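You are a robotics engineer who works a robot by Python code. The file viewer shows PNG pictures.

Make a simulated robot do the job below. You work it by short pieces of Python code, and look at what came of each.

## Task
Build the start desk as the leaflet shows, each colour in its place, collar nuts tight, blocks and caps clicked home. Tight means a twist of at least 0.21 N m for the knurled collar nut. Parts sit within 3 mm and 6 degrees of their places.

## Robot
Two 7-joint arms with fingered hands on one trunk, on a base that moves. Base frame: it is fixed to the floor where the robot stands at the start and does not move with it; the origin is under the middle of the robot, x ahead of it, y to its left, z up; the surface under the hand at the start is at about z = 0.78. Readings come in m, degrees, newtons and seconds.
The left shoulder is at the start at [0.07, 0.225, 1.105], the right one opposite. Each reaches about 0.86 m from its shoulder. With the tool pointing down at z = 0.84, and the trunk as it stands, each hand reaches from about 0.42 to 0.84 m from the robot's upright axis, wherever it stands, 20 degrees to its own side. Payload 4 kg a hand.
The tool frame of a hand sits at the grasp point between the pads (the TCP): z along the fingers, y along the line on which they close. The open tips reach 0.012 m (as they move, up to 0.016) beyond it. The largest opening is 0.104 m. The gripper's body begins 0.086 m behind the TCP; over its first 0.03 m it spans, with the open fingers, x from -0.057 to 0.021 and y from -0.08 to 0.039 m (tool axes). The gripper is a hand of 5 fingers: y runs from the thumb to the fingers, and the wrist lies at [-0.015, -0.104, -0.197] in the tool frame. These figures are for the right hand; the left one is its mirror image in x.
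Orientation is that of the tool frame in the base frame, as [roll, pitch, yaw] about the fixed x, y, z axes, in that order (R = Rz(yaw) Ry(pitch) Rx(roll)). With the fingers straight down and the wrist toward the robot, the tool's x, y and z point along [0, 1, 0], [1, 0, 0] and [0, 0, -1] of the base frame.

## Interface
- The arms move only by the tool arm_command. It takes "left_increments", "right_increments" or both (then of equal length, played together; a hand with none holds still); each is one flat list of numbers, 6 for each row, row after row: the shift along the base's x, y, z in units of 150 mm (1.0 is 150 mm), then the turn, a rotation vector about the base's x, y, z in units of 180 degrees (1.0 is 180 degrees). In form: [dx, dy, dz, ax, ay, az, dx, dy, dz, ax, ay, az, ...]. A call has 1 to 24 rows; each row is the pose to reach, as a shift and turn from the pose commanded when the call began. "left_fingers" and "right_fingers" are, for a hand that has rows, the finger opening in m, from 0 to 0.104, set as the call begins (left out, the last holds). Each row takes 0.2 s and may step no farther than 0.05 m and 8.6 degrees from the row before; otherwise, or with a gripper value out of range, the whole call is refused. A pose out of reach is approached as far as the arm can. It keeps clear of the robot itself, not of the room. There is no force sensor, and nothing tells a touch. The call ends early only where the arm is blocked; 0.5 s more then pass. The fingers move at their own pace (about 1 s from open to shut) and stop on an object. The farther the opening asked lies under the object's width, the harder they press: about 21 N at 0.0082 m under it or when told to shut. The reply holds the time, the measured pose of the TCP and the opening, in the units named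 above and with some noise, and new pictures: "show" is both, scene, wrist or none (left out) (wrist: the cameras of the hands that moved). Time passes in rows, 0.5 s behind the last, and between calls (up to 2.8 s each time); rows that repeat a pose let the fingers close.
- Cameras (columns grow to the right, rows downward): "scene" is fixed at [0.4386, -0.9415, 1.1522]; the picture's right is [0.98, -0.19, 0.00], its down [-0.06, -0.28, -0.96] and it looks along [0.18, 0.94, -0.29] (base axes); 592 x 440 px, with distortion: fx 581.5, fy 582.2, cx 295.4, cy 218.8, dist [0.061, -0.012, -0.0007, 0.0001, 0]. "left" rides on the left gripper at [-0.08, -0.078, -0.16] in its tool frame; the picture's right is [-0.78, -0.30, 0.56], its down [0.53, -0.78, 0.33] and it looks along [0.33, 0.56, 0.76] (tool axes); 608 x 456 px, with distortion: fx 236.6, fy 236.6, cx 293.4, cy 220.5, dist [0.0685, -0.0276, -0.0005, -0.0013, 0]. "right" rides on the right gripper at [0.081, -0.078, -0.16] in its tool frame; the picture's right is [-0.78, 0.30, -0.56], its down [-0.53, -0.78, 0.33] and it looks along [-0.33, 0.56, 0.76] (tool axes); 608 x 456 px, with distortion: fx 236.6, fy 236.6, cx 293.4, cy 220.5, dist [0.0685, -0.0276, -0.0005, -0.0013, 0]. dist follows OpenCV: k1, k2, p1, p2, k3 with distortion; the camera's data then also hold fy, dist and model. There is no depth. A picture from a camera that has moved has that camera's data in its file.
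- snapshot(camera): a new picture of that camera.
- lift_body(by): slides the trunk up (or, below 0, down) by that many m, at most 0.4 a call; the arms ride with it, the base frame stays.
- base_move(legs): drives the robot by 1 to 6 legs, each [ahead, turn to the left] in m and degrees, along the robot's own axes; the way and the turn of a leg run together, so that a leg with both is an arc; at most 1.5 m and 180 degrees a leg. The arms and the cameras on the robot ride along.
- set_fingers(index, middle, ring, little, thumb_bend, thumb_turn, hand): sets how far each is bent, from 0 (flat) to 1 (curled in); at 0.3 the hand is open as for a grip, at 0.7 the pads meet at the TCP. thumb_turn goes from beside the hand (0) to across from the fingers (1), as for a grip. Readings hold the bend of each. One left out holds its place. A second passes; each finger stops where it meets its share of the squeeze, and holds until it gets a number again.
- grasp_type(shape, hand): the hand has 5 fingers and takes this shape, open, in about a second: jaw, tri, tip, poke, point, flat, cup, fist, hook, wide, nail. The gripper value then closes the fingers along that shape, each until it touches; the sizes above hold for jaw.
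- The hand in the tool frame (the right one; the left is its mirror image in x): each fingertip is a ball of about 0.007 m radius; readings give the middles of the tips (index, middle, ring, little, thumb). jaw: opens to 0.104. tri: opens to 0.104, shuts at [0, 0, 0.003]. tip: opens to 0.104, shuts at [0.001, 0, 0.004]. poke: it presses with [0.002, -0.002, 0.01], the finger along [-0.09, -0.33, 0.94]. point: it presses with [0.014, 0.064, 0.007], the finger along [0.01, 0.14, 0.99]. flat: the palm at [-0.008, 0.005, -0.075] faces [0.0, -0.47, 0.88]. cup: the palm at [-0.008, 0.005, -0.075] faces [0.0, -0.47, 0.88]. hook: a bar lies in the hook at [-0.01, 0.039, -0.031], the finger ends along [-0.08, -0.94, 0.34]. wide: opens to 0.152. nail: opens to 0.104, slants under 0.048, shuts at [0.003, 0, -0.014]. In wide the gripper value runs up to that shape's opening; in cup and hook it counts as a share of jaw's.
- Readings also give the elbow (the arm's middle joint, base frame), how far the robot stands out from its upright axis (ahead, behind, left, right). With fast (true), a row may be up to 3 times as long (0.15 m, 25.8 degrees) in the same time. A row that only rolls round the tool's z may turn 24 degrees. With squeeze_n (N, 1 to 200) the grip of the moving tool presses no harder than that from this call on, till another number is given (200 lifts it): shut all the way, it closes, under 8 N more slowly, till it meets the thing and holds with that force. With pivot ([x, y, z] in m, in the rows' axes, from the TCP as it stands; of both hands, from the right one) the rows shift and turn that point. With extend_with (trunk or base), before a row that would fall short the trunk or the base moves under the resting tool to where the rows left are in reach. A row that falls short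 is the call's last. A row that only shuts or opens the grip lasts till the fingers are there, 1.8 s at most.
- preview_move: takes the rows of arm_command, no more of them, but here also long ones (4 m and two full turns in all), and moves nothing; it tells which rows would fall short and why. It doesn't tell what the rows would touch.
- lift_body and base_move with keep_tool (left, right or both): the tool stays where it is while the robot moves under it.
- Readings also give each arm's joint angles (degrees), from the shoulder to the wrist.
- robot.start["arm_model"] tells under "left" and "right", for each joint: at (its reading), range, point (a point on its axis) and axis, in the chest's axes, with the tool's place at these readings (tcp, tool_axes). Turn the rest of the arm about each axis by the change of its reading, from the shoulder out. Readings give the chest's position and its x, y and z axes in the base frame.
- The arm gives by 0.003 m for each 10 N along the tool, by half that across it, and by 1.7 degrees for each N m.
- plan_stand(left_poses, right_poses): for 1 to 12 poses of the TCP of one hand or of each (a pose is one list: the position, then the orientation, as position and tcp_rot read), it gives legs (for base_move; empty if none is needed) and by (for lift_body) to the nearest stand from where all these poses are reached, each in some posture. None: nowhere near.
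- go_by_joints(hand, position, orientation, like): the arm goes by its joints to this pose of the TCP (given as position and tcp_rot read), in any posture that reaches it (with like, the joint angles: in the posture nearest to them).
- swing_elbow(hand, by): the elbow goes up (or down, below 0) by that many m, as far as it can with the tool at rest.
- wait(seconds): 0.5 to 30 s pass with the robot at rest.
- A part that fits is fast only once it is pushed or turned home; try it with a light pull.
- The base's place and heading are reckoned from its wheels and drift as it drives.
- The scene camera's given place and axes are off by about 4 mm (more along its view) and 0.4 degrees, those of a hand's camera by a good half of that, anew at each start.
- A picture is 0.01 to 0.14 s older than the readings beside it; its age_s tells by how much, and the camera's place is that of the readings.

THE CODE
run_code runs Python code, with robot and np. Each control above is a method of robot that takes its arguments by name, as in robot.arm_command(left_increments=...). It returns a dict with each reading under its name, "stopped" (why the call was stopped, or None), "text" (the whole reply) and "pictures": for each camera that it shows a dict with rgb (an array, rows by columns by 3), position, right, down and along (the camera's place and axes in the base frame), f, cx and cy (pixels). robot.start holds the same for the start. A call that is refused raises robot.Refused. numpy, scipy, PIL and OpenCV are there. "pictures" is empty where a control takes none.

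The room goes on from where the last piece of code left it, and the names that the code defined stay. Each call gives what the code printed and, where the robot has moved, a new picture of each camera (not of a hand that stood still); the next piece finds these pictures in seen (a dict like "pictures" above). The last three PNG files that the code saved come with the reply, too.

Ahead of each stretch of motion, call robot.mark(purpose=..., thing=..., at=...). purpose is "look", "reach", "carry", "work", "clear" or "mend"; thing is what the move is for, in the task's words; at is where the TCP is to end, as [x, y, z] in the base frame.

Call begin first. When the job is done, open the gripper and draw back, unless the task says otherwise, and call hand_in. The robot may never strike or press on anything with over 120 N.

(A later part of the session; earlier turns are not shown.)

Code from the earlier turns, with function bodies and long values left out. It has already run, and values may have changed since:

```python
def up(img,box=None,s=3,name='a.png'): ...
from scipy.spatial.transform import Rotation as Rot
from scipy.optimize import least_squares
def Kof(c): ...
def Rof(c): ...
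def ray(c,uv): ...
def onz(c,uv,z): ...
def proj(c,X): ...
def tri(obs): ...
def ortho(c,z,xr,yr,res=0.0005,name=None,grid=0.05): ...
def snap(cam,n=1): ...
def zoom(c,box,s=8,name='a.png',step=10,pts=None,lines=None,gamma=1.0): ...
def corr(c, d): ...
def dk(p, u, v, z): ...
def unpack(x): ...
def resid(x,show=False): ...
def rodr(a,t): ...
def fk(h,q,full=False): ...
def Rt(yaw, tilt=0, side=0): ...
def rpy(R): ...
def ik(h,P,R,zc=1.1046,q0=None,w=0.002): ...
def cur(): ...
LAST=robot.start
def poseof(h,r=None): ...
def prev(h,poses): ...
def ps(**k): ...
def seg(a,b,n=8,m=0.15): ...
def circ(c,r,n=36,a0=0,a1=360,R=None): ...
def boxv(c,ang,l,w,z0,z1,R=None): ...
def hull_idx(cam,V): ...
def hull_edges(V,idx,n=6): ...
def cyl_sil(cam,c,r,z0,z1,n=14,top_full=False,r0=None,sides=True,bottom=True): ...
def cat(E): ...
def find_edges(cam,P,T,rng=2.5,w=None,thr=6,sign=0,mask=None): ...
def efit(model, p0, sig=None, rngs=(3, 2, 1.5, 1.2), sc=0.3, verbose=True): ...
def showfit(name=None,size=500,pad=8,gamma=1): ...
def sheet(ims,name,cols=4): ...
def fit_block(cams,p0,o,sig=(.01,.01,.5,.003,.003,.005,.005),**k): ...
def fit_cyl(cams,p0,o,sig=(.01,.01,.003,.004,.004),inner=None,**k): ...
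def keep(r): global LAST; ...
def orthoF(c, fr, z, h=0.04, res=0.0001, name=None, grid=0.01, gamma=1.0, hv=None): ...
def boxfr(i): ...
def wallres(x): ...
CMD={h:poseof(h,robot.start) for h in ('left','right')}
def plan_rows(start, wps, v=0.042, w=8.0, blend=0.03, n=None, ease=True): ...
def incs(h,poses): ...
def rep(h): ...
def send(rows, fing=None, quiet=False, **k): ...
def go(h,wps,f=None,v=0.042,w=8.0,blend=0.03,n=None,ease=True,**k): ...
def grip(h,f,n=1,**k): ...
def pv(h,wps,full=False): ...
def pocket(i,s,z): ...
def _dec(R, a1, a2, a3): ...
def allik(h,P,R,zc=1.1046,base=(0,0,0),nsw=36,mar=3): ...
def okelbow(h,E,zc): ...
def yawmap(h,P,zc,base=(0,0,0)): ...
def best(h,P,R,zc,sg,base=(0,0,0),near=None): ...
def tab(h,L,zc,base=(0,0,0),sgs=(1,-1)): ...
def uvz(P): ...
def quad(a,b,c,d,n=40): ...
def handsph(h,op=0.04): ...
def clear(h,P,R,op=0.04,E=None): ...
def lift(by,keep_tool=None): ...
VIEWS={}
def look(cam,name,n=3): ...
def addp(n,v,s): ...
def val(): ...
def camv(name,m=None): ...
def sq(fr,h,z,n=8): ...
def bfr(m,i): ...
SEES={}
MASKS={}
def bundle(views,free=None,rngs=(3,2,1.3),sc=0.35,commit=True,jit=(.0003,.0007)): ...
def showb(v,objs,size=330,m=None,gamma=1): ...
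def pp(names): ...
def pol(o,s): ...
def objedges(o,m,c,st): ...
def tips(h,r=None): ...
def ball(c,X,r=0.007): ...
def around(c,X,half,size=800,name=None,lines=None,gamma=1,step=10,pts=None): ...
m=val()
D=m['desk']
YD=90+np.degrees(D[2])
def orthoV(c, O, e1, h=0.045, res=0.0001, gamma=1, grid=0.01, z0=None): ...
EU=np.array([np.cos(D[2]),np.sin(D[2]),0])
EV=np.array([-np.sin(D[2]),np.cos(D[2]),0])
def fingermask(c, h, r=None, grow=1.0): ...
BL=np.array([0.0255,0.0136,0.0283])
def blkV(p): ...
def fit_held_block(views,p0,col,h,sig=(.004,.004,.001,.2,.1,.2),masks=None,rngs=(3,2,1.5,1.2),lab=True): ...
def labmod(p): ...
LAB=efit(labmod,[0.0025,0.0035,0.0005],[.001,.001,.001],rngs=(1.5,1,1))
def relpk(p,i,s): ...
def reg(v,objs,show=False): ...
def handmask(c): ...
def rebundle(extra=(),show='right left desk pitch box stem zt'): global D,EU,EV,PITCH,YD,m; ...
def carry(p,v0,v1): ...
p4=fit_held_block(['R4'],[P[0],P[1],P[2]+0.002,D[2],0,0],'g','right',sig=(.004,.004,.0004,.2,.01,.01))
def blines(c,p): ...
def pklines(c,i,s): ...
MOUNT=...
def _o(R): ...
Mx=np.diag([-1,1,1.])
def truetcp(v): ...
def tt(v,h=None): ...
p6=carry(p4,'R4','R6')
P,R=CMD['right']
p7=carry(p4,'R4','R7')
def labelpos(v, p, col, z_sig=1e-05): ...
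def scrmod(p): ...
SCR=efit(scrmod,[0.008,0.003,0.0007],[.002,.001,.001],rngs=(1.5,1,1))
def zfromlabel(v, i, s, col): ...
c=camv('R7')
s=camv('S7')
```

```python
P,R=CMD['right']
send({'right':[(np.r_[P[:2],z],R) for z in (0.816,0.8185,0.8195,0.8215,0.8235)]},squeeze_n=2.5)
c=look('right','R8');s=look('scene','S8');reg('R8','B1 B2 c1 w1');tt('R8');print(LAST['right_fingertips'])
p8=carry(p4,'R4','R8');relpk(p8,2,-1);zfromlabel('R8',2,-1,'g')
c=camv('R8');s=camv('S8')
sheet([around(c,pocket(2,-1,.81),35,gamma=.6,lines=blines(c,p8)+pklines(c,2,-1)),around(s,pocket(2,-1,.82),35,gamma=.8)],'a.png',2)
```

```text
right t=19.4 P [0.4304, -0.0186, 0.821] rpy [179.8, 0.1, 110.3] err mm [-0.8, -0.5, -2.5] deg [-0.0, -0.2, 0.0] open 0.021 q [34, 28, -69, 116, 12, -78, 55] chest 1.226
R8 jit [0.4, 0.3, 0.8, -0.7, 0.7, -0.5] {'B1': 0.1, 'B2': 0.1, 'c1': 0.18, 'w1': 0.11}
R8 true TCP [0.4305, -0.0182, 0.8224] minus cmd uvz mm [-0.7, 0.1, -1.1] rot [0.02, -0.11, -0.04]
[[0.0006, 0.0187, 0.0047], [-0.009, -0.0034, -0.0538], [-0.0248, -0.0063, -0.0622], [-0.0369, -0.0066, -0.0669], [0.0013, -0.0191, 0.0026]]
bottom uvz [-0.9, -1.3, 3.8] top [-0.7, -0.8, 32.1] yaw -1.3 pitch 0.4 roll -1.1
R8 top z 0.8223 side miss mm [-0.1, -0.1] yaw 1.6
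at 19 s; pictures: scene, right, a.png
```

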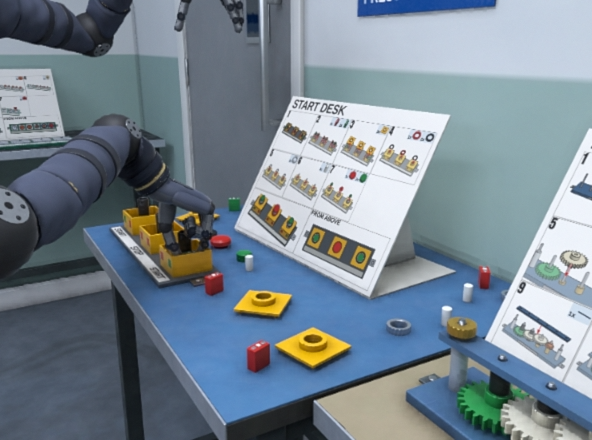

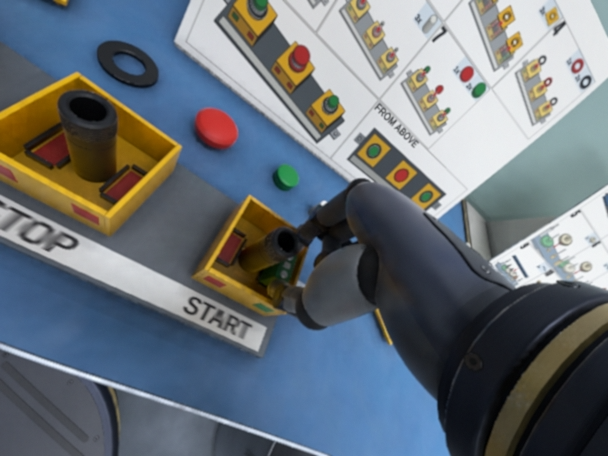

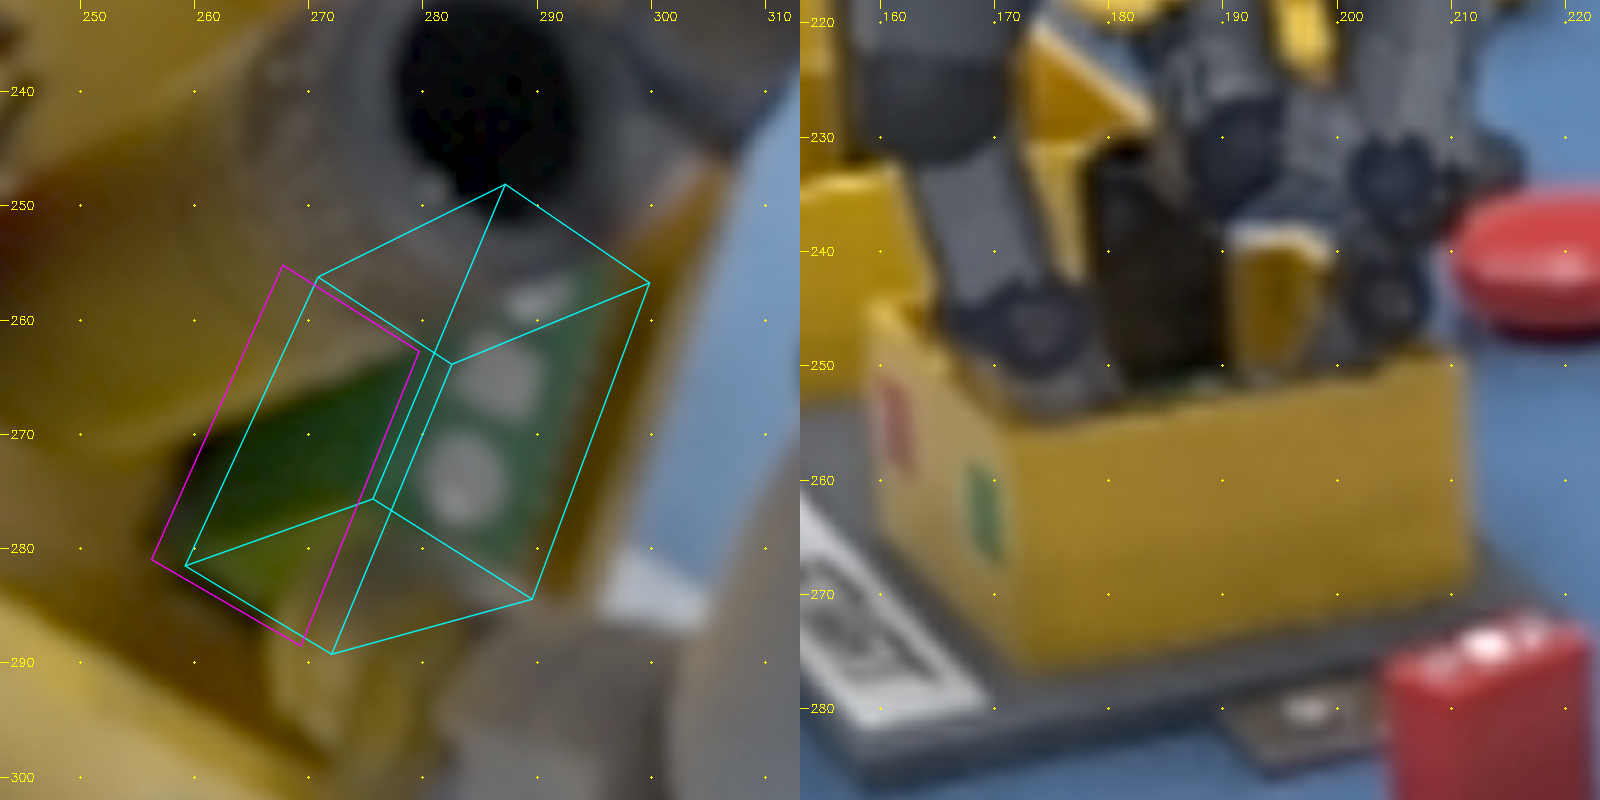

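```python
P,R=CMD['right']
robot.mark(purpose='clear',thing='green block',at=[P[0],P[1],0.86])
go('right',[(np.r_[P[:2],0.862],R)],f=0.030,v=0.02,ease=False)
c=look('right','R9');SEES['R9']='B1 B2 S1 c1 w1 w2 p1'.split();MASKS['R9']=handmask(c)
SEES['R6']=SEES['R8']='B1 B2 c1 w1'.split()
rebundle(['R9','R8'],show='right desk zt r2')
zfromlabel('R9',2,-1,'g')
g=m['r2'];yaw=90+np.degrees(g[2]);Pg=np.array([g[0],g[1],0.8093])
robot.mark(purpose='reach',thing='red block',at=Pg.tolist())
go('right',[(np.r_[P[:2]-EV[:2]*0.02,0.885],R),(Pg+[0,0,0.06],Rt(yaw)),(Pg+[0,0,0.012],Rt(yaw)),(Pg,Rt(yaw))],f=0.042,blend=0.03,squeeze_n=18)
c=look('right','R10');SEES['R10']='r2 lA r1 B2 p1 c1'.split();MASKS['R10']=handmask(c)
rebundle(['R10'],show='right r2');tt('R10')
T=tips('right');c=camv('R10')
sheet([around(camv('R9'),pocket(2,-1,.81),45,gamma=.7),around(c,T[[0,4]].mean(0),45,lines=[ball(c,T[0],.006),ball(c,T[4],.0075)],gamma=.8)],'a.png',2)
```

```text
right t=20.3 P [0.4301, -0.0191, 0.8605] rpy [179.7, 0.1, 110.2] err mm [-1.1, -1.0, -1.5] deg [0.0, -0.3, -0.1] open 0.0299 q [36, 27, -67, 121, 15, -84, 54] chest 1.226
right [0.0009, -0.002, 0.0008, -0.0008, 0.0023, -0.0001] sd [1.0, 0.8, 1.1, 1.5, 1.3, 1.7]
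desk [0.3842, 0.1222, 0.3267] sd [0.7, 0.8, 2.1]
zt [0.7817] sd [1.5]
r2 [0.5062, -0.3225, 0.6757] sd [0.6, 0.7, 14.9]
jR9 [-0.0005, -0.0006, -0.0, 0.0004, -0.0012, 0.0011] sd [0.4, 0.3, 0.3, 1.1, 1.2, 1.0]
jR8 [0.0004, 0.0004, 0.0006, -0.0008, 0.0007, -0.0005] sd [0.3, 0.3, 0.3, 1.2, 1.3, 1.1]
R9 top z 0.8225 side miss mm [-0.0, -0.0] yaw 0.5
right t=23.0 P [0.5056, -0.3217, 0.8091] rpy [-179.8, -0.1, 128.8] err mm [-0.6, 0.8, -0.2] deg [-0.0, 0.2, 0.1] open 0.0431 q [35, 66, -59, 96, 78, -37, -18] chest 1.227
right [0.0007, -0.0021, 0.0007, -0.0013, 0.0029, -0.0001] sd [0.9, 0.7, 1.1, 1.3, 1.2, 1.4]
r2 [0.5061, -0.3226, 0.6759] sd [0.5, 0.6, 13.2]
jR10 [-0.0006, 0.0002, 0.0007, -0.0013, -0.0003, -0.0005] sd [0.4, 0.5, 0.4, 1.7, 1.7, 1.2]
R10 true TCP [0.5049, -0.321, 0.8099] minus cmd uvz mm [-0.8, 1.9, 0.6] rot [-0.08, 0.2, 0.15]
at 23 s; pictures: scene, right, a.png
```

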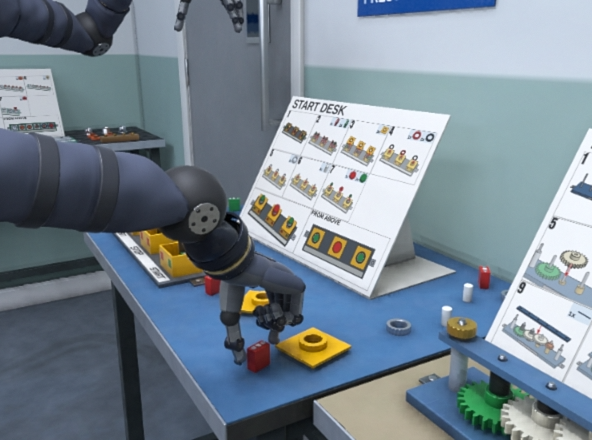

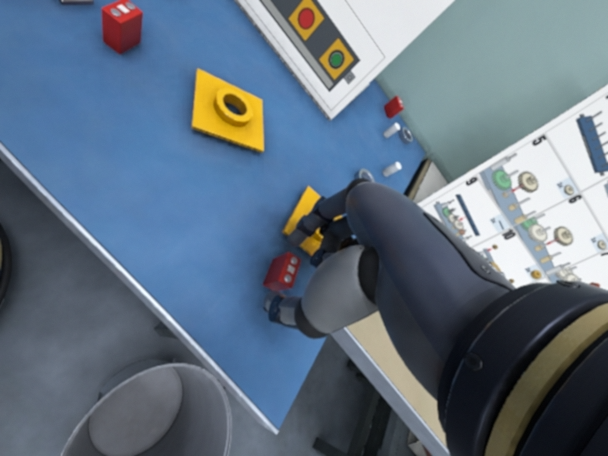

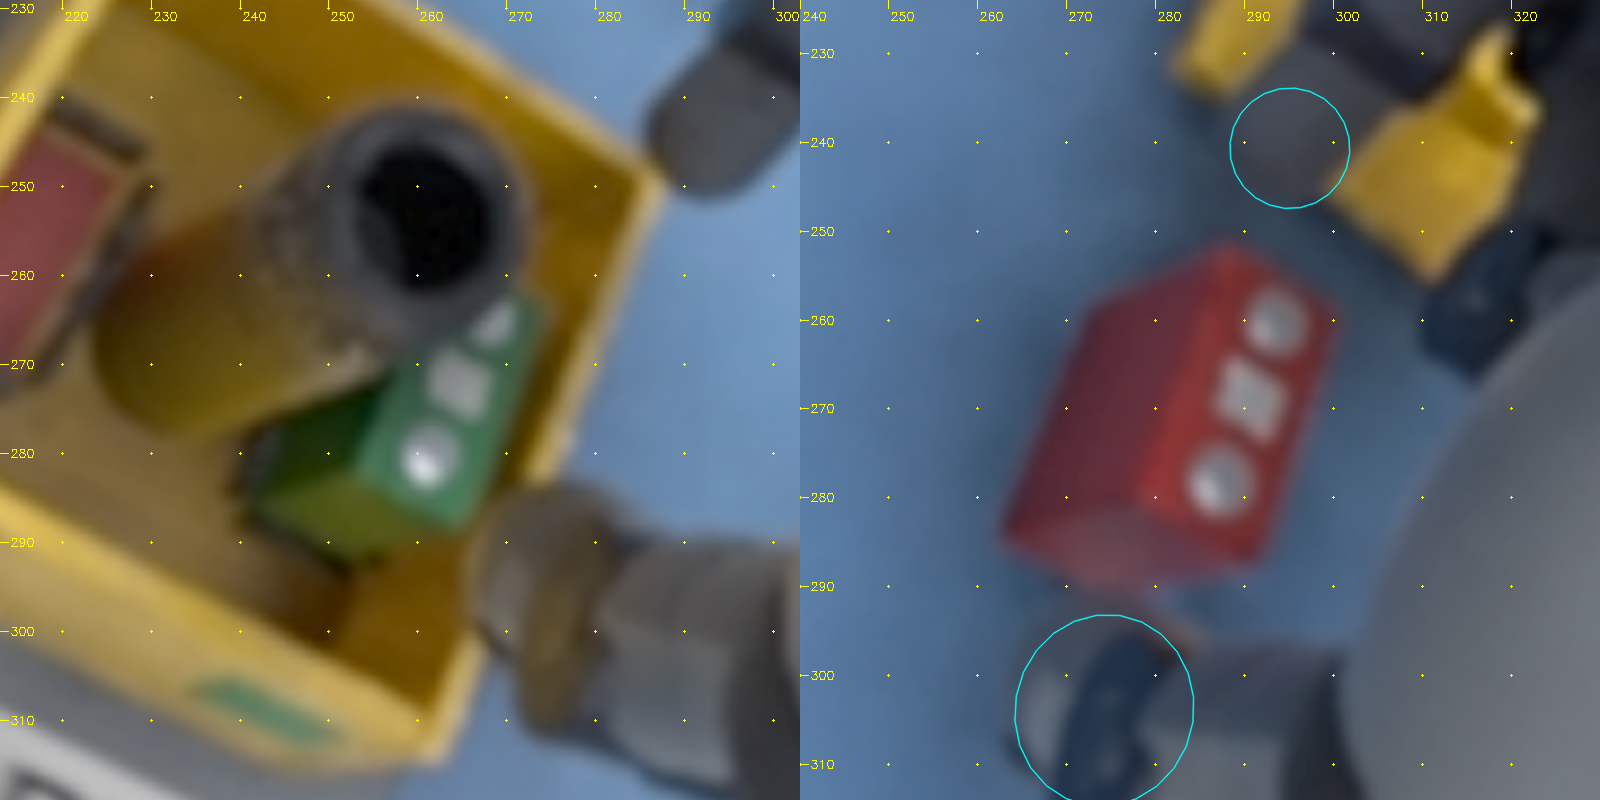

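```python
SEES['R10']='r2 lA r1 r3 p2 p3 n2'.split()
rebundle(['R10'],show='right r3 p2 p3 n2');tt('R10')
ims=showb('R10','r3 p2 p3 n2'.split(),size=400)
def toolerr(v,X):
    P,R=truetcp(v);e=R.T@(np.array(X)-P);print('target in tool mm',(e*1000).round(1));return e,R
g=m['r2'];e,R=toolerr('R10',[g[0],g[1],0.8093])
P,Rc=CMD['right'];P=P+R@[e[0],e[1]*0.5,0]
send({'right':[(P,Rc)]*2},{'right':0.0},squeeze_n=18)
P0,R0_=CMD['right']
robot.mark(purpose='carry',thing='red block',at=pocket(0,-1,0.82).tolist())
W=[(P0+[0,0,0.07],R0_),(pocket(2,-1,0.925)+EU*0.03,Rt(YD+8)),(pocket(0,-1,0.92)-EV*0.03,Rt(YD)),(pocket(0,-1,0.886),Rt(YD))]
pv('right',W+[(pocket(0,-1,0.815),Rt(YD))])
c=look('right','R11');T=tips('right');c=camv('R11');print(LAST['right_fingertips'])
sheet(ims+[around(c,T[[0,4]].mean(0),40,size=400,gamma=.8)],'a.png',5)
```

```text
right [0.0009, -0.0021, 0.0008, -0.0013, 0.0028, 0.0002] sd [0.9, 0.7, 1.1, 1.3, 1.1, 1.4]
r3 [0.8847, -0.1504, 1.0912] sd [1.3, 1.0, 36.3]
p2 [0.7713, -0.264] sd [0.8, 0.7]
p3 [0.8357, -0.1969] sd [1.1, 0.8]
n2 [0.9007, -0.2056] sd [5.0, 1.4]
jR10 [-0.0005, 0.0001, 0.0008, -0.0015, -0.0013, -0.0001] sd [0.4, 0.5, 0.4, 1.6, 1.2, 1.2]
R10 true TCP [0.5048, -0.3209, 0.8098] minus cmd uvz mm [-0.8, 1.9, 0.5] rot [-0.06, 0.26, 0.14]
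target in tool mm [-2.1 -0.   0.5]
right t=23.8 P [0.5073, -0.3234, 0.8099] rpy [-179.8, 0.0, 128.8] err mm [-0.3, 0.7, 0.6] deg [-0.1, 0.2, 0.1] open 0.0304 q [35, 66, -58, 96, 79, -37, -18] chest 1.227
right 9 every row is in reach
[[0.0, 0.0221, 0.0045], [-0.0081, -0.0038, -0.048], [-0.0252, -0.0071, -0.0562], [-0.0361, -0.0084, -0.0617], [0.0016, -0.0213, 0.0033]]
at 24 s; pictures: scene, right, a.png
```

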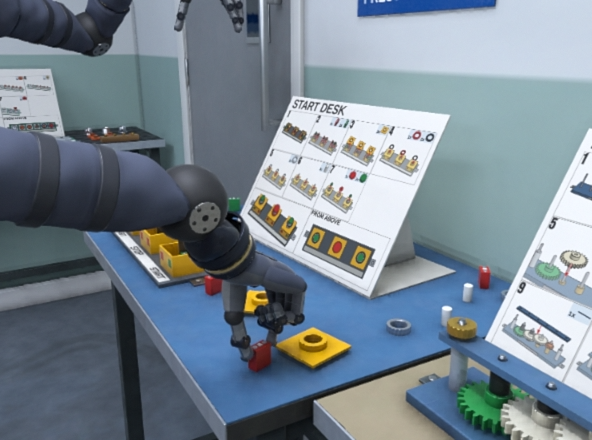

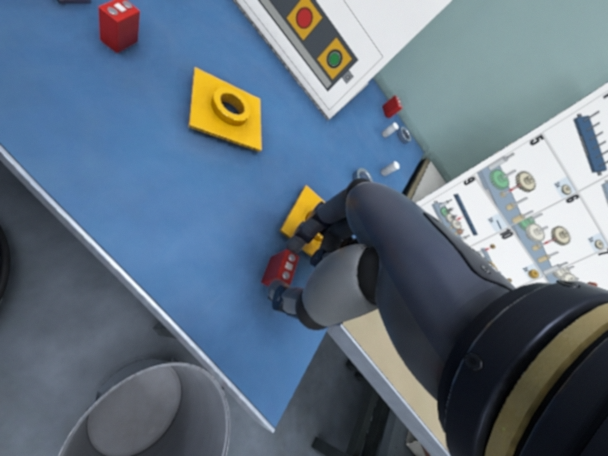

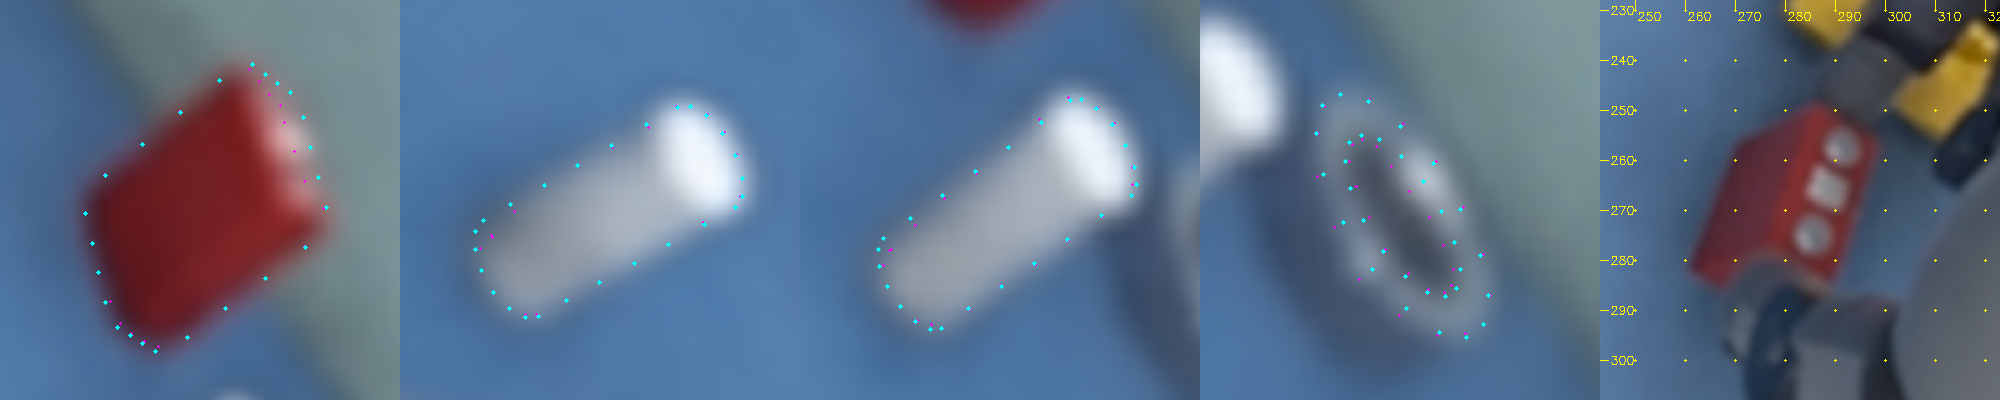

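```python
grip('right',0.0,squeeze_n=18)
if 0.016<LAST['right_opening']<0.026:
    c=look('right','R11');reg('R11','lA r1 p2 p3');tt('R11')
    go('right',W,blend=0.04);print(LAST['right_fingertips'])
    c=look('right','R12');SEES['R12']='B0 S0 lC'.split();MASKS['R12']=handmask(c)
    rebundle(['R12'],show='right desk pitch');tt('R12')
    P,R=truetcp('R12')
    p=fit_held_block(['R12'],[P[0],P[1],P[2]+0.0006,D[2],0,0],'r','right',sig=(.004,.004,.0004,.2,.03,.05));relpk(p,0,-1)
    a=showfit(size=800,gamma=.7);c=camv('R12')
    sheet([a,around(c,pocket(0,-1,.83),70,gamma=.7,lines=pklines(c,0,-1)+pklines(c,0,1))],'a.png',2)
```

```text
right t=24.6 P [0.5072, -0.3233, 0.8098] rpy [-179.8, 0.0, 128.8] err mm [-0.4, 0.8, 0.5] deg [-0.1, 0.2, 0.1] open 0.0221 q [35, 66, -58, 96, 79, -37, -18] chest 1.227
R11 jit [-0.9, 0.2, -0.6, 1.0, -1.8, -2.8] {'lA': 0.1, 'r1': 0.18, 'p2': 0.24, 'p3': 0.16}
R11 true TCP [0.5062, -0.3226, 0.8109] minus cmd uvz mm [-0.8, 1.9, 1.6] rot [-0.13, 0.24, 0.12]
right t=28.5 P [0.3513, 0.2238, 0.8867] rpy [-180.0, 0.0, 108.6] err mm [0.2, 3.3, 0.7] deg [-0.0, 0.0, -0.1] open 0.0213 q [53, -14, -90, 95, 17, -97, 81] chest 1.225
[[-0.0005, 0.018, 0.0033], [-0.0072, -0.0028, -0.0586], [-0.0244, -0.0063, -0.0658], [-0.0371, -0.0049, -0.0699], [0.0002, -0.0162, 0.0032]]
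right [0.0008, -0.002, 0.0007, -0.0008, 0.0028, -0.0003] sd [0.9, 0.7, 1.1, 1.1, 1.1, 1.3]
desk [0.3841, 0.1221, 0.327] sd [0.6, 0.6, 1.4]
pitch [0.1249] sd [0.2]
jR12 [-0.0, -0.0001, 0.0004, -0.0008, 0.0002, 0.0001] sd [0.5, 0.5, 0.5, 1.6, 1.6, 1.7]
R12 true TCP [0.3509, 0.2229, 0.8872] minus cmd uvz mm [0.6, 2.3, 1.2] rot [0.09, -0.05, -0.09]
fit [0.3529, 0.224, 0.8876, 0.2439, 0.0164, 0.0018] sd [0.0003, 0.0002, 0.0004, 0.0174, 0.0085, 0.0143] n 32 mad 0.14
bottom uvz [2.7, 2.7, 67.3] top [3.1, 2.6, 95.6] yaw -4.8 pitch 0.9 roll 0.1
at 28 s; pictures: scene, right, a.png
```

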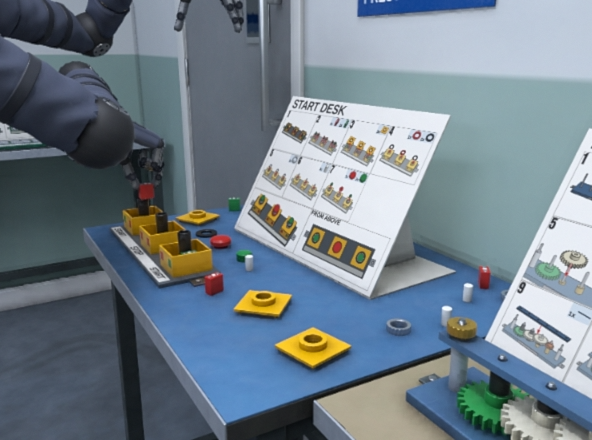

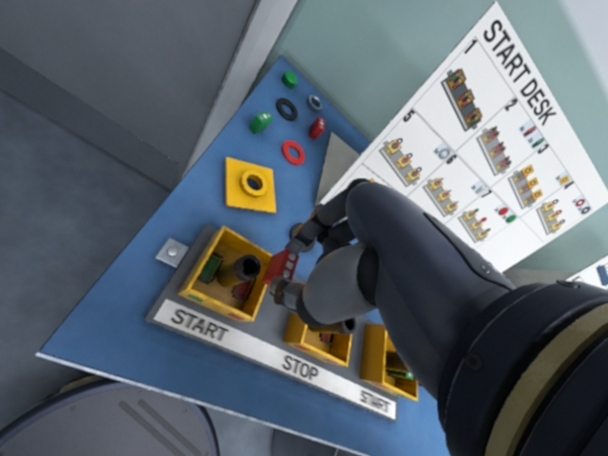

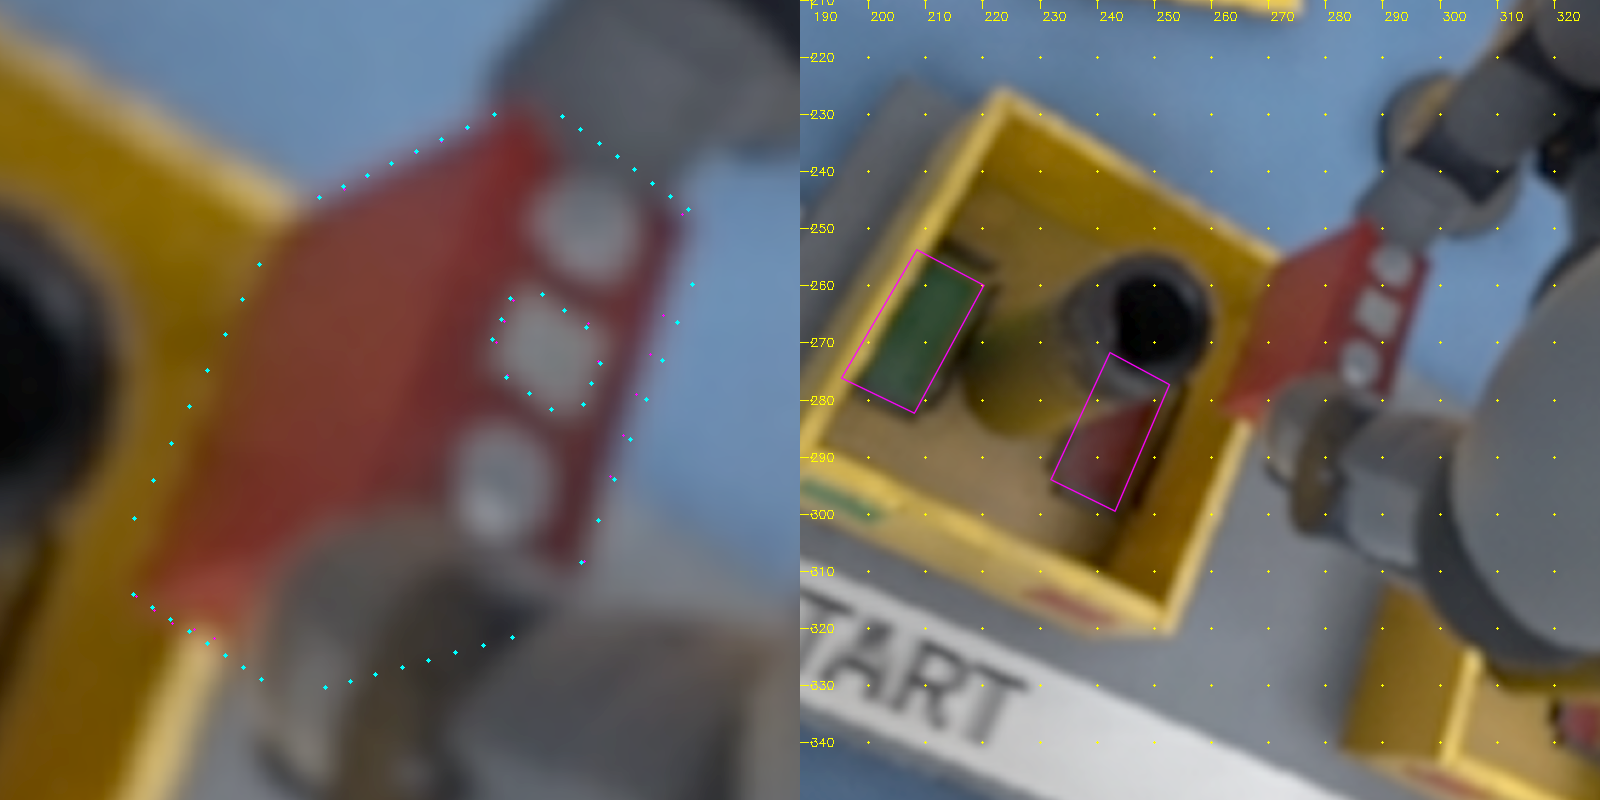

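```python
def heldblock(v,p0,col,sig=(.004,.004,.0004,.2,.02,.05)):
    c=camv(v);h=c['cam'];mk=fingermask(c,h);idx=hull_idx(c,blkV(np.array(p0))[0])
    def mod(q):
        V,R=blkV(q);o=dict(w=[.5,0,.5] if col=='g' else [0,.5,.5],sign=1,thr=8)
        C=np.array([[a*LAB[0],b*LAB[1],LAB[2]] for a,b in ((1,1),(-1,1),(-1,-1),(1,-1))])@R.T+q[:3]
        return [(c,cat([seg(C[k],C[(k+1)%4],3,.25) for k in range(4)]+[circ(q[:3]+R@[s*SCR[0],0,SCR[2]],SCR[1],12,R=R) for s in (1,-1)]),o),
                (c,cat(hull_edges(V,idx,5)),dict(mask=mk,thr=5))]
    return efit(mod,p0,sig,rngs=(1.5,1.2,1.0))
ph=heldblock('R12',p,'r');relpk(ph,0,-1);showfit('a.png',size=600,gamma=.7)
def align(h,p,i,s,dz):
    # new command so that the block's foot stands dz over the pocket floor, squared
    V,R=blkV(p);b=V[:4].mean(0);k=pocket(i,s,0.7935+dz);P,Rc=CMD[h];dy=D[2]-p[3]
    Rz=Rot.from_euler('z',dy).as_matrix();b2=P+Rz@(b-P)
    return P+(k-b2),Rz@Rc
P,R=align('right',ph,0,-1,0.007);print(P,rpy(R))
go('right',[([P[0],P[1],0.872],R),(P,R)],v=0.018,blend=0.005)
c=look('right','R13');reg('R13','B0 lC w2 w3 g2');tt('R13');p13=carry(ph,'R12','R13');relpk(p13,0,-1)
c=camv('R13');around(c,pocket(0,-1,.81),35,name='b.png',gamma=.6,lines=blines(c,p13)+pklines(c,0,-1));
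```

```text
fit [0.3532, 0.2239, 0.8873, 0.3146, 0.0258, -0.0314] sd [0.0002, 0.0001, 0.0004, 0.0094, 0.0071, 0.0057] n 53 mad 0.18
bottom uvz [2.6, 1.5, 67.0] top [3.4, 2.4, 95.3] yaw -0.7 pitch 1.5 roll -1.8
[0.34913751 0.21823405 0.82746067] [180.           0.         109.39634173]
right t=29.7 P [0.3488, 0.2172, 0.8273] rpy [-180.0, 0.0, 109.5] err mm [-0.3, -1.0, -0.2] deg [-0.0, 0.0, 0.1] open 0.0213 q [47, -12, -93, 91, 11, -90, 80] chest 1.225
R13 jit [0.5, -0.4, -0.6, 2.1, 1.0, 0.5] {'B0': 0.07, 'lC': 0.15, 'w2': 0.2, 'w3': 0.12, 'g2': 0.14}
R13 true TCP [0.3479, 0.2179, 0.8298] minus cmd uvz mm [-1.3, 0.1, 2.4] rot [0.09, -0.1, 0.11]
bottom uvz [-1.8, -2.2, 9.6] top [-1.1, -1.3, 37.9] yaw 0.2 pitch 1.4 roll -1.8
at 30 s; pictures: scene, right, a.png, b.png
```

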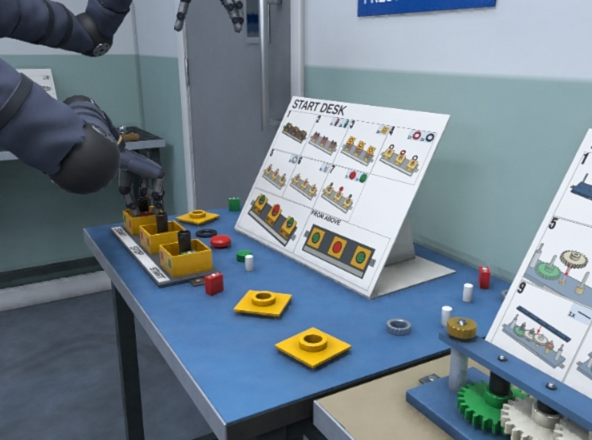

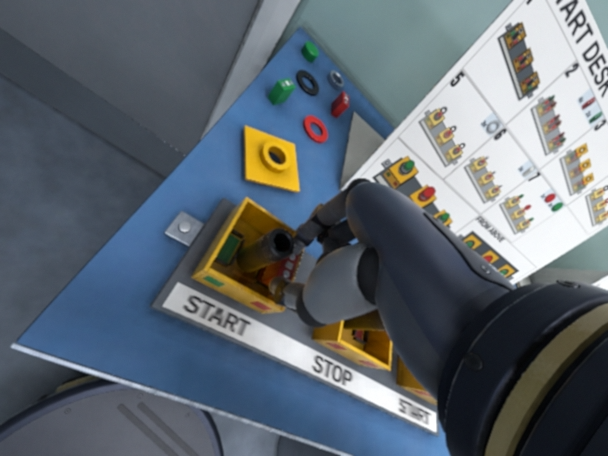

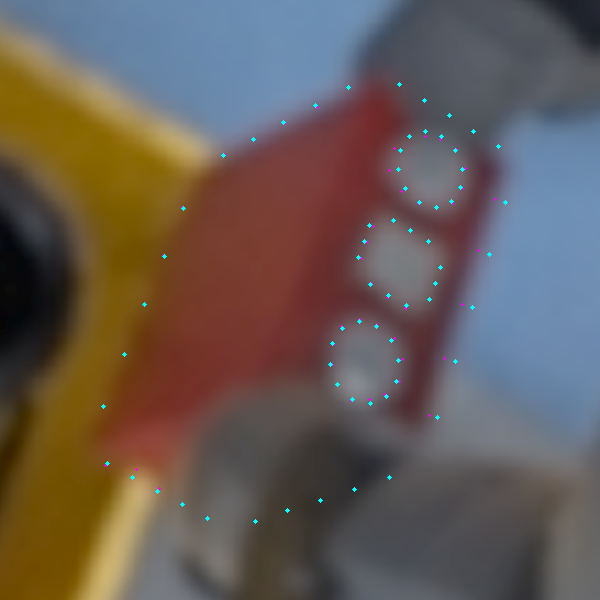

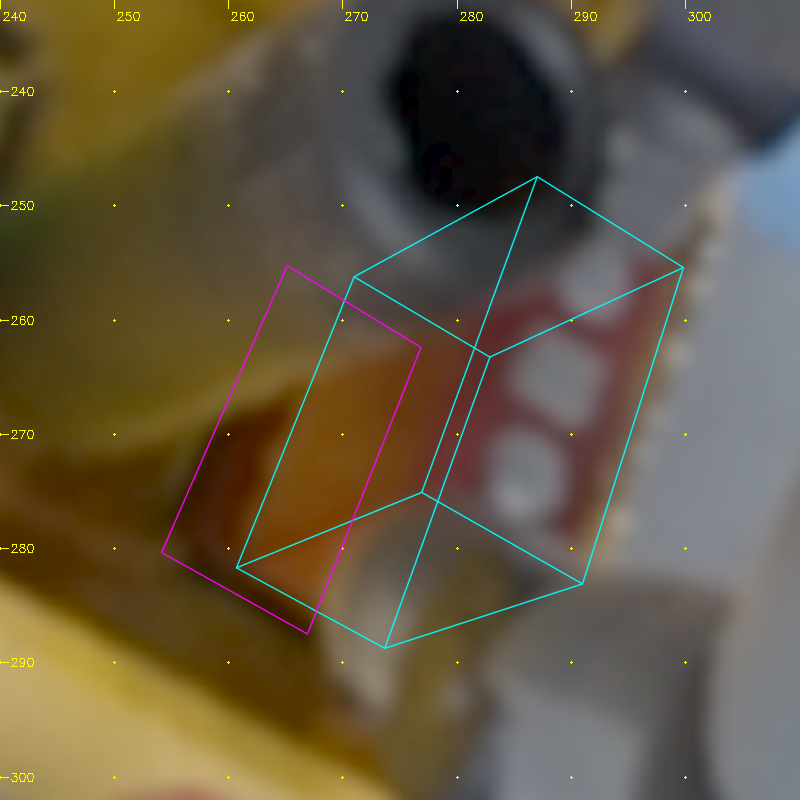

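```python
P,R=CMD['right'];P=P+EU*0.0014+EV*0.0018
robot.mark(purpose='work',thing='red block',at=pocket(0,-1,0.82).tolist())
send({'right':[(np.r_[P[:2],z],R) for z in (0.8268,0.824,0.821,0.818,0.8145)]})
c=look('right','R14');reg('R14','B0 lC w2 w3 g2');tt('R14');p14=carry(ph,'R12','R14');relpk(p14,0,-1);X=zfromlabel('R14',0,-1,'r')
c=camv('R14');a=around(c,pocket(0,-1,.81),35,gamma=.6,lines=blines(c,p14)+pklines(c,0,-1));sheet([a],'a.png',1)
```

```text
right t=31.2 P [0.3493, 0.2196, 0.8203] rpy [179.8, -0.1, 109.4] err mm [-0.6, -0.8, 5.8] deg [0.2, -0.2, 0.0] open 0.0227 q [44, -12, -92, 89, 9, -89, 78] chest 1.226
R14 jit [-0.1, -0.1, -0.9, 1.6, 1.4, 2.1] {'B0': 0.1, 'lC': 0.18, 'w2': 0.15, 'w3': 0.17, 'g2': 0.17}
R14 true TCP [0.3492, 0.2202, 0.8213] minus cmd uvz mm [-0.7, 0.0, 6.8] rot [0.44, -0.22, 0.1]
bottom uvz [0.3, -0.3, 1.2] top [0.9, 0.4, 29.5] yaw 0.2 pitch 1.2 roll -1.5
R14 top z 0.8229 side miss mm [0.1, 0.1] yaw -1.3
at 31 s; pictures: scene, right, a.png
```

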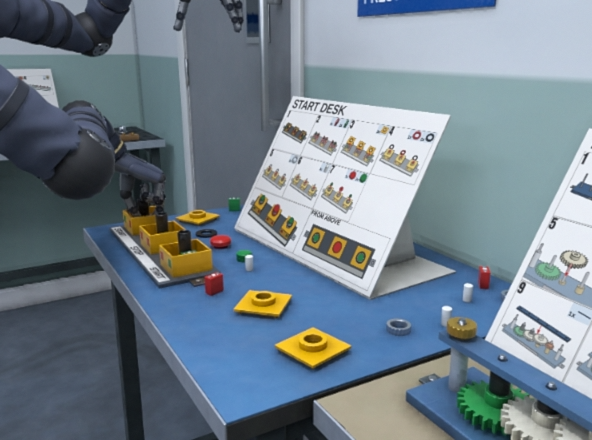

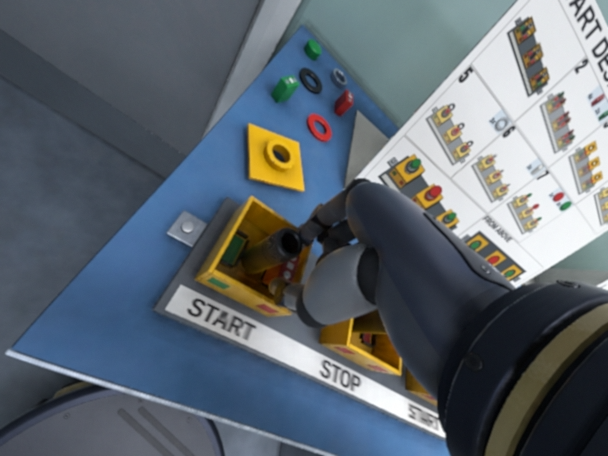

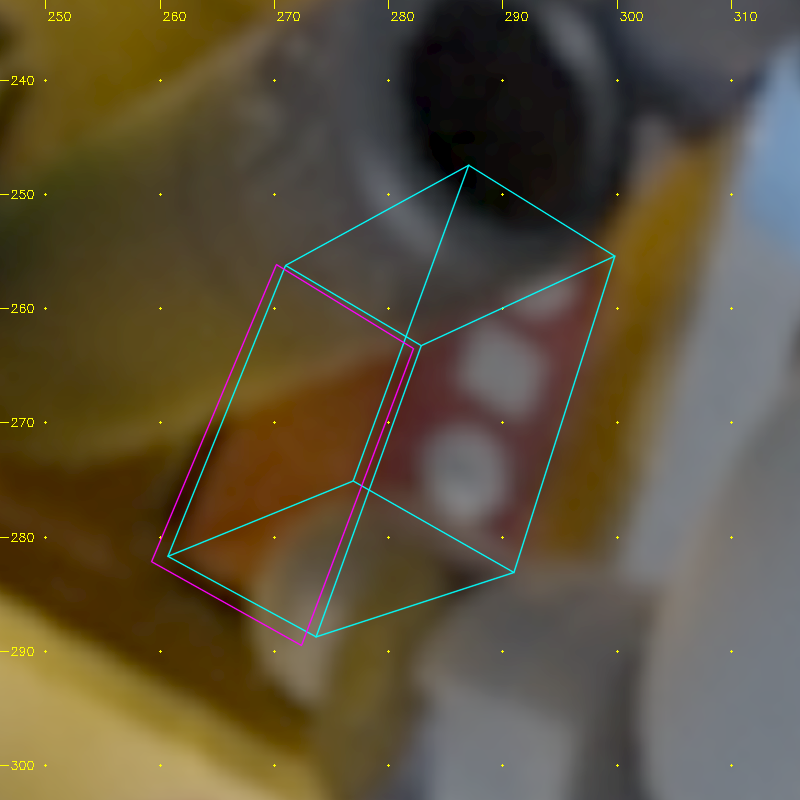

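```python
def pulltest(h,v,zc,objs,i,s,col,up=0.0045):
    P,R=CMD[h]
    send({h:[(np.r_[P[:2],z],R) for z in (zc-0.003,zc-0.0005,zc+0.001,zc+0.003,zc+up)]},squeeze_n=2.5)
    look(h,v);reg(v,objs);tt(v);return zfromlabel(v,i,s,col)
X=pulltest('right','R15',0.8205,'B0 lC w2 w3 g2',0,-1,'r')
l=look('left','L2');cr=camv('R15')
zoom(l,(330,230,608,456),5,'a.png',pts=[proj(camv('L2'),cr['position'])],gamma=.7);
zoom(camv('R1'),(0,330,140,456),5,'b.png',gamma=.7);zoom(camv('R10'),(40,340,260,456),5,'c.png',gamma=.7);
```

```text
right t=32.7 P [0.3497, 0.2201, 0.8235] rpy [180.0, -0.1, 109.4] err mm [-0.2, -0.3, -1.5] deg [0.1, 0.0, 0.0] open 0.0228 q [45, -12, -92, 90, 9, -90, 78] chest 1.225
R15 jit [0.3, 1.0, -0.5, -1.1, 0.4, 0.5] {'B0': 0.11, 'lC': 0.13, 'w2': 0.26, 'w3': 0.13, 'g2': 0.19}
R15 true TCP [0.3497, 0.2202, 0.8236] minus cmd uvz mm [-0.2, -0.1, -1.4] rot [0.04, -0.05, 0.02]
R15 top z 0.8229 side miss mm [0.1, 0.1] yaw -1.7
at 33 s; pictures: scene, a.png, b.png, c.png
```

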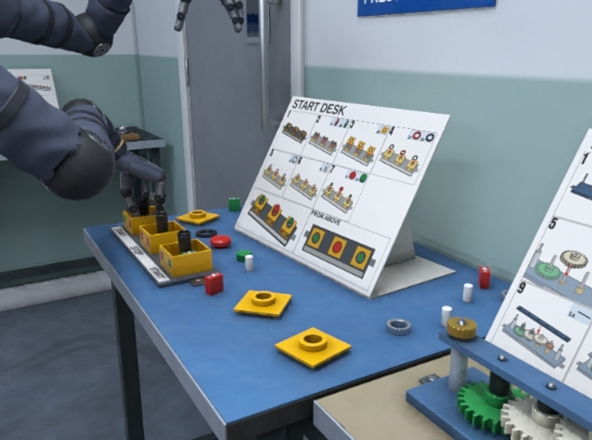

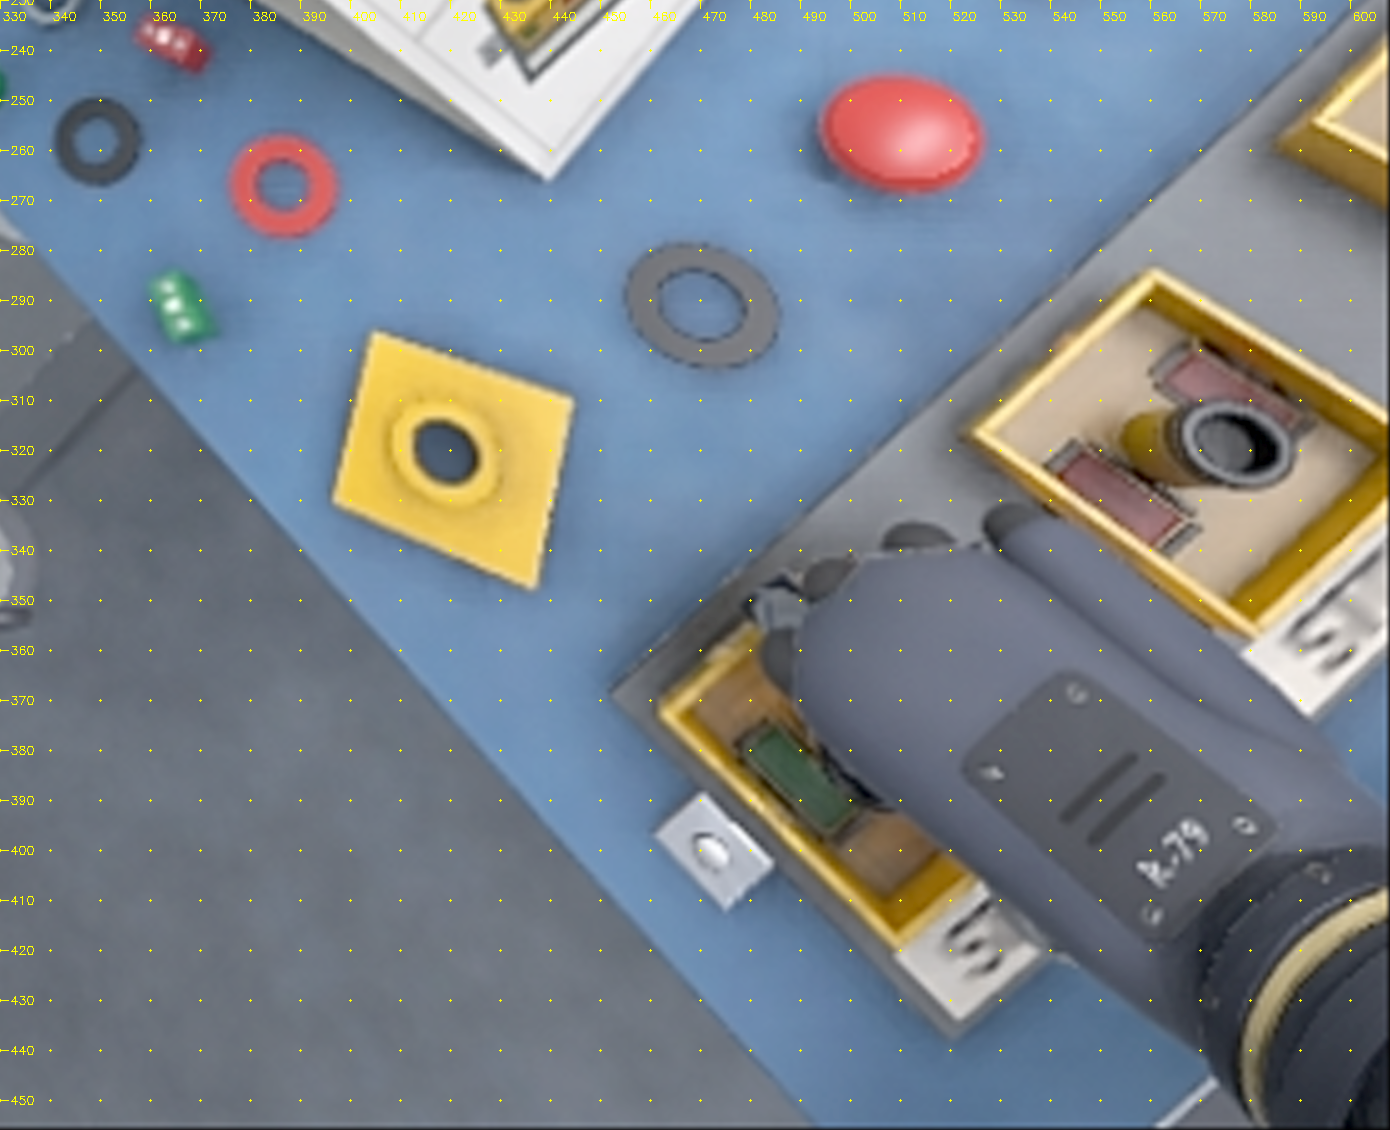

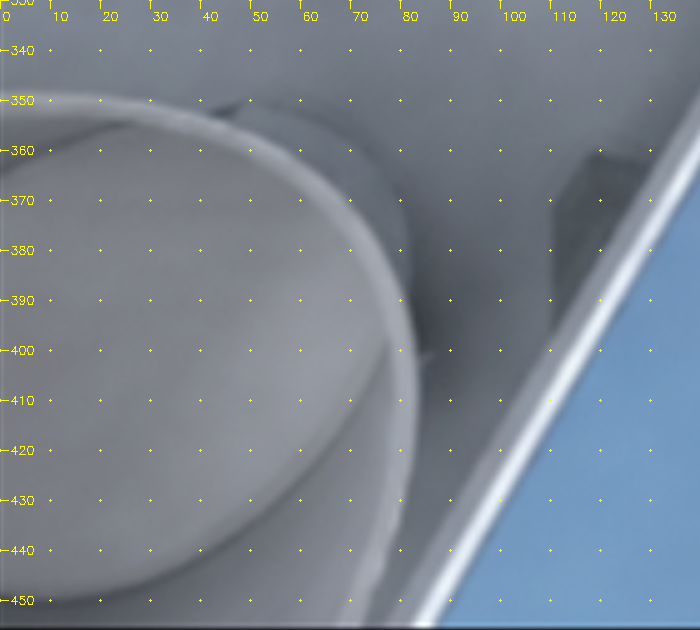

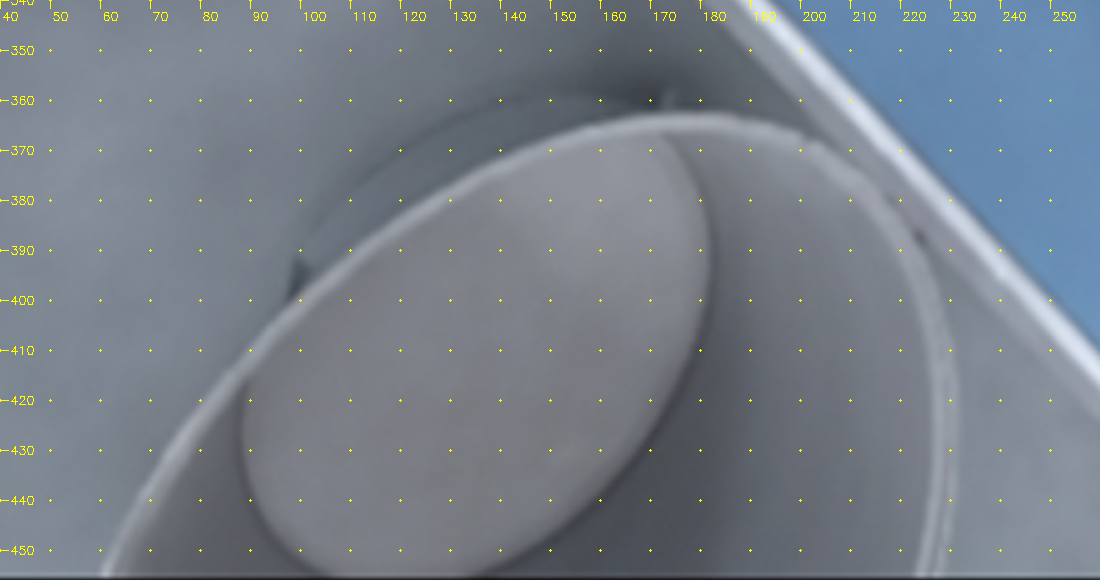

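```python
A=[(0,350.5),(30,352.5),(60,361),(75,379),(81,405),(77,435),(71,453)];B=[(61,453),(80,420),(100,400),(130,379),(175,364),(205,369),(222,388),(229,425),(225,452)]
def f(x):
    Q=np.vstack([onz(camv('R1'),A,x[3]),onz(camv('R10'),B,x[3])]);return np.hypot(Q[:,0]-x[0],Q[:,1]-x[1])-x[2]
s=least_squares(f,[0.3,-0.4,0.13,0.3]);print('bin',s.x.round(3),np.abs(s.fun).max(),uvz([s.x[0],s.x[1],0]))
print('right leg',onz(camv('R1'),[(111,370),(118,361)],0),'left leg',onz(camv('R1'),[(220,203),(224,208)],0))
print('table corners',onz(camv('R10'),(277,432),0.7815),onz(camv('R12'),(36,355),0.7815),uvz(onz(camv('R10'),(277,432),0.7815)),uvz(onz(camv('R12'),(36,355),0.7815)))
print('column corners',onz(camv('R1'),[(75,137),(124,120),(43,107)],0.25))
ortho(camv('R1'),0.0,(-0.4,0.8),(-0.8,0.8),0.0012,'a.png',grid=0.1);
```

```text
bin [ 0.393 -0.315  0.014  0.982] 0.004048336197806465 [ 0.27341824 -0.4230192   0.        ]
right leg [[ 0.48943134 -0.39062012  0.        ]
 [ 0.48423729 -0.36534328  0.        ]] left leg [[0.27218917 0.27829301 0.        ]
 [0.3022777  0.27594486 0.        ]]
table corners [ 0.45856973 -0.42090219  0.7815    ] [0.21514068 0.29560301 0.7815    ] [ 0.30226845 -0.54413108  0.7815    ] [0.29744863 0.21258166 0.7815    ]
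column corners [[-0.07686677 -0.06085978  0.25      ]
 [-0.08252908  0.08403319  0.25      ]
 [-0.17986812 -0.06542125  0.25      ]]
at 33 s; pictures: a.png
```

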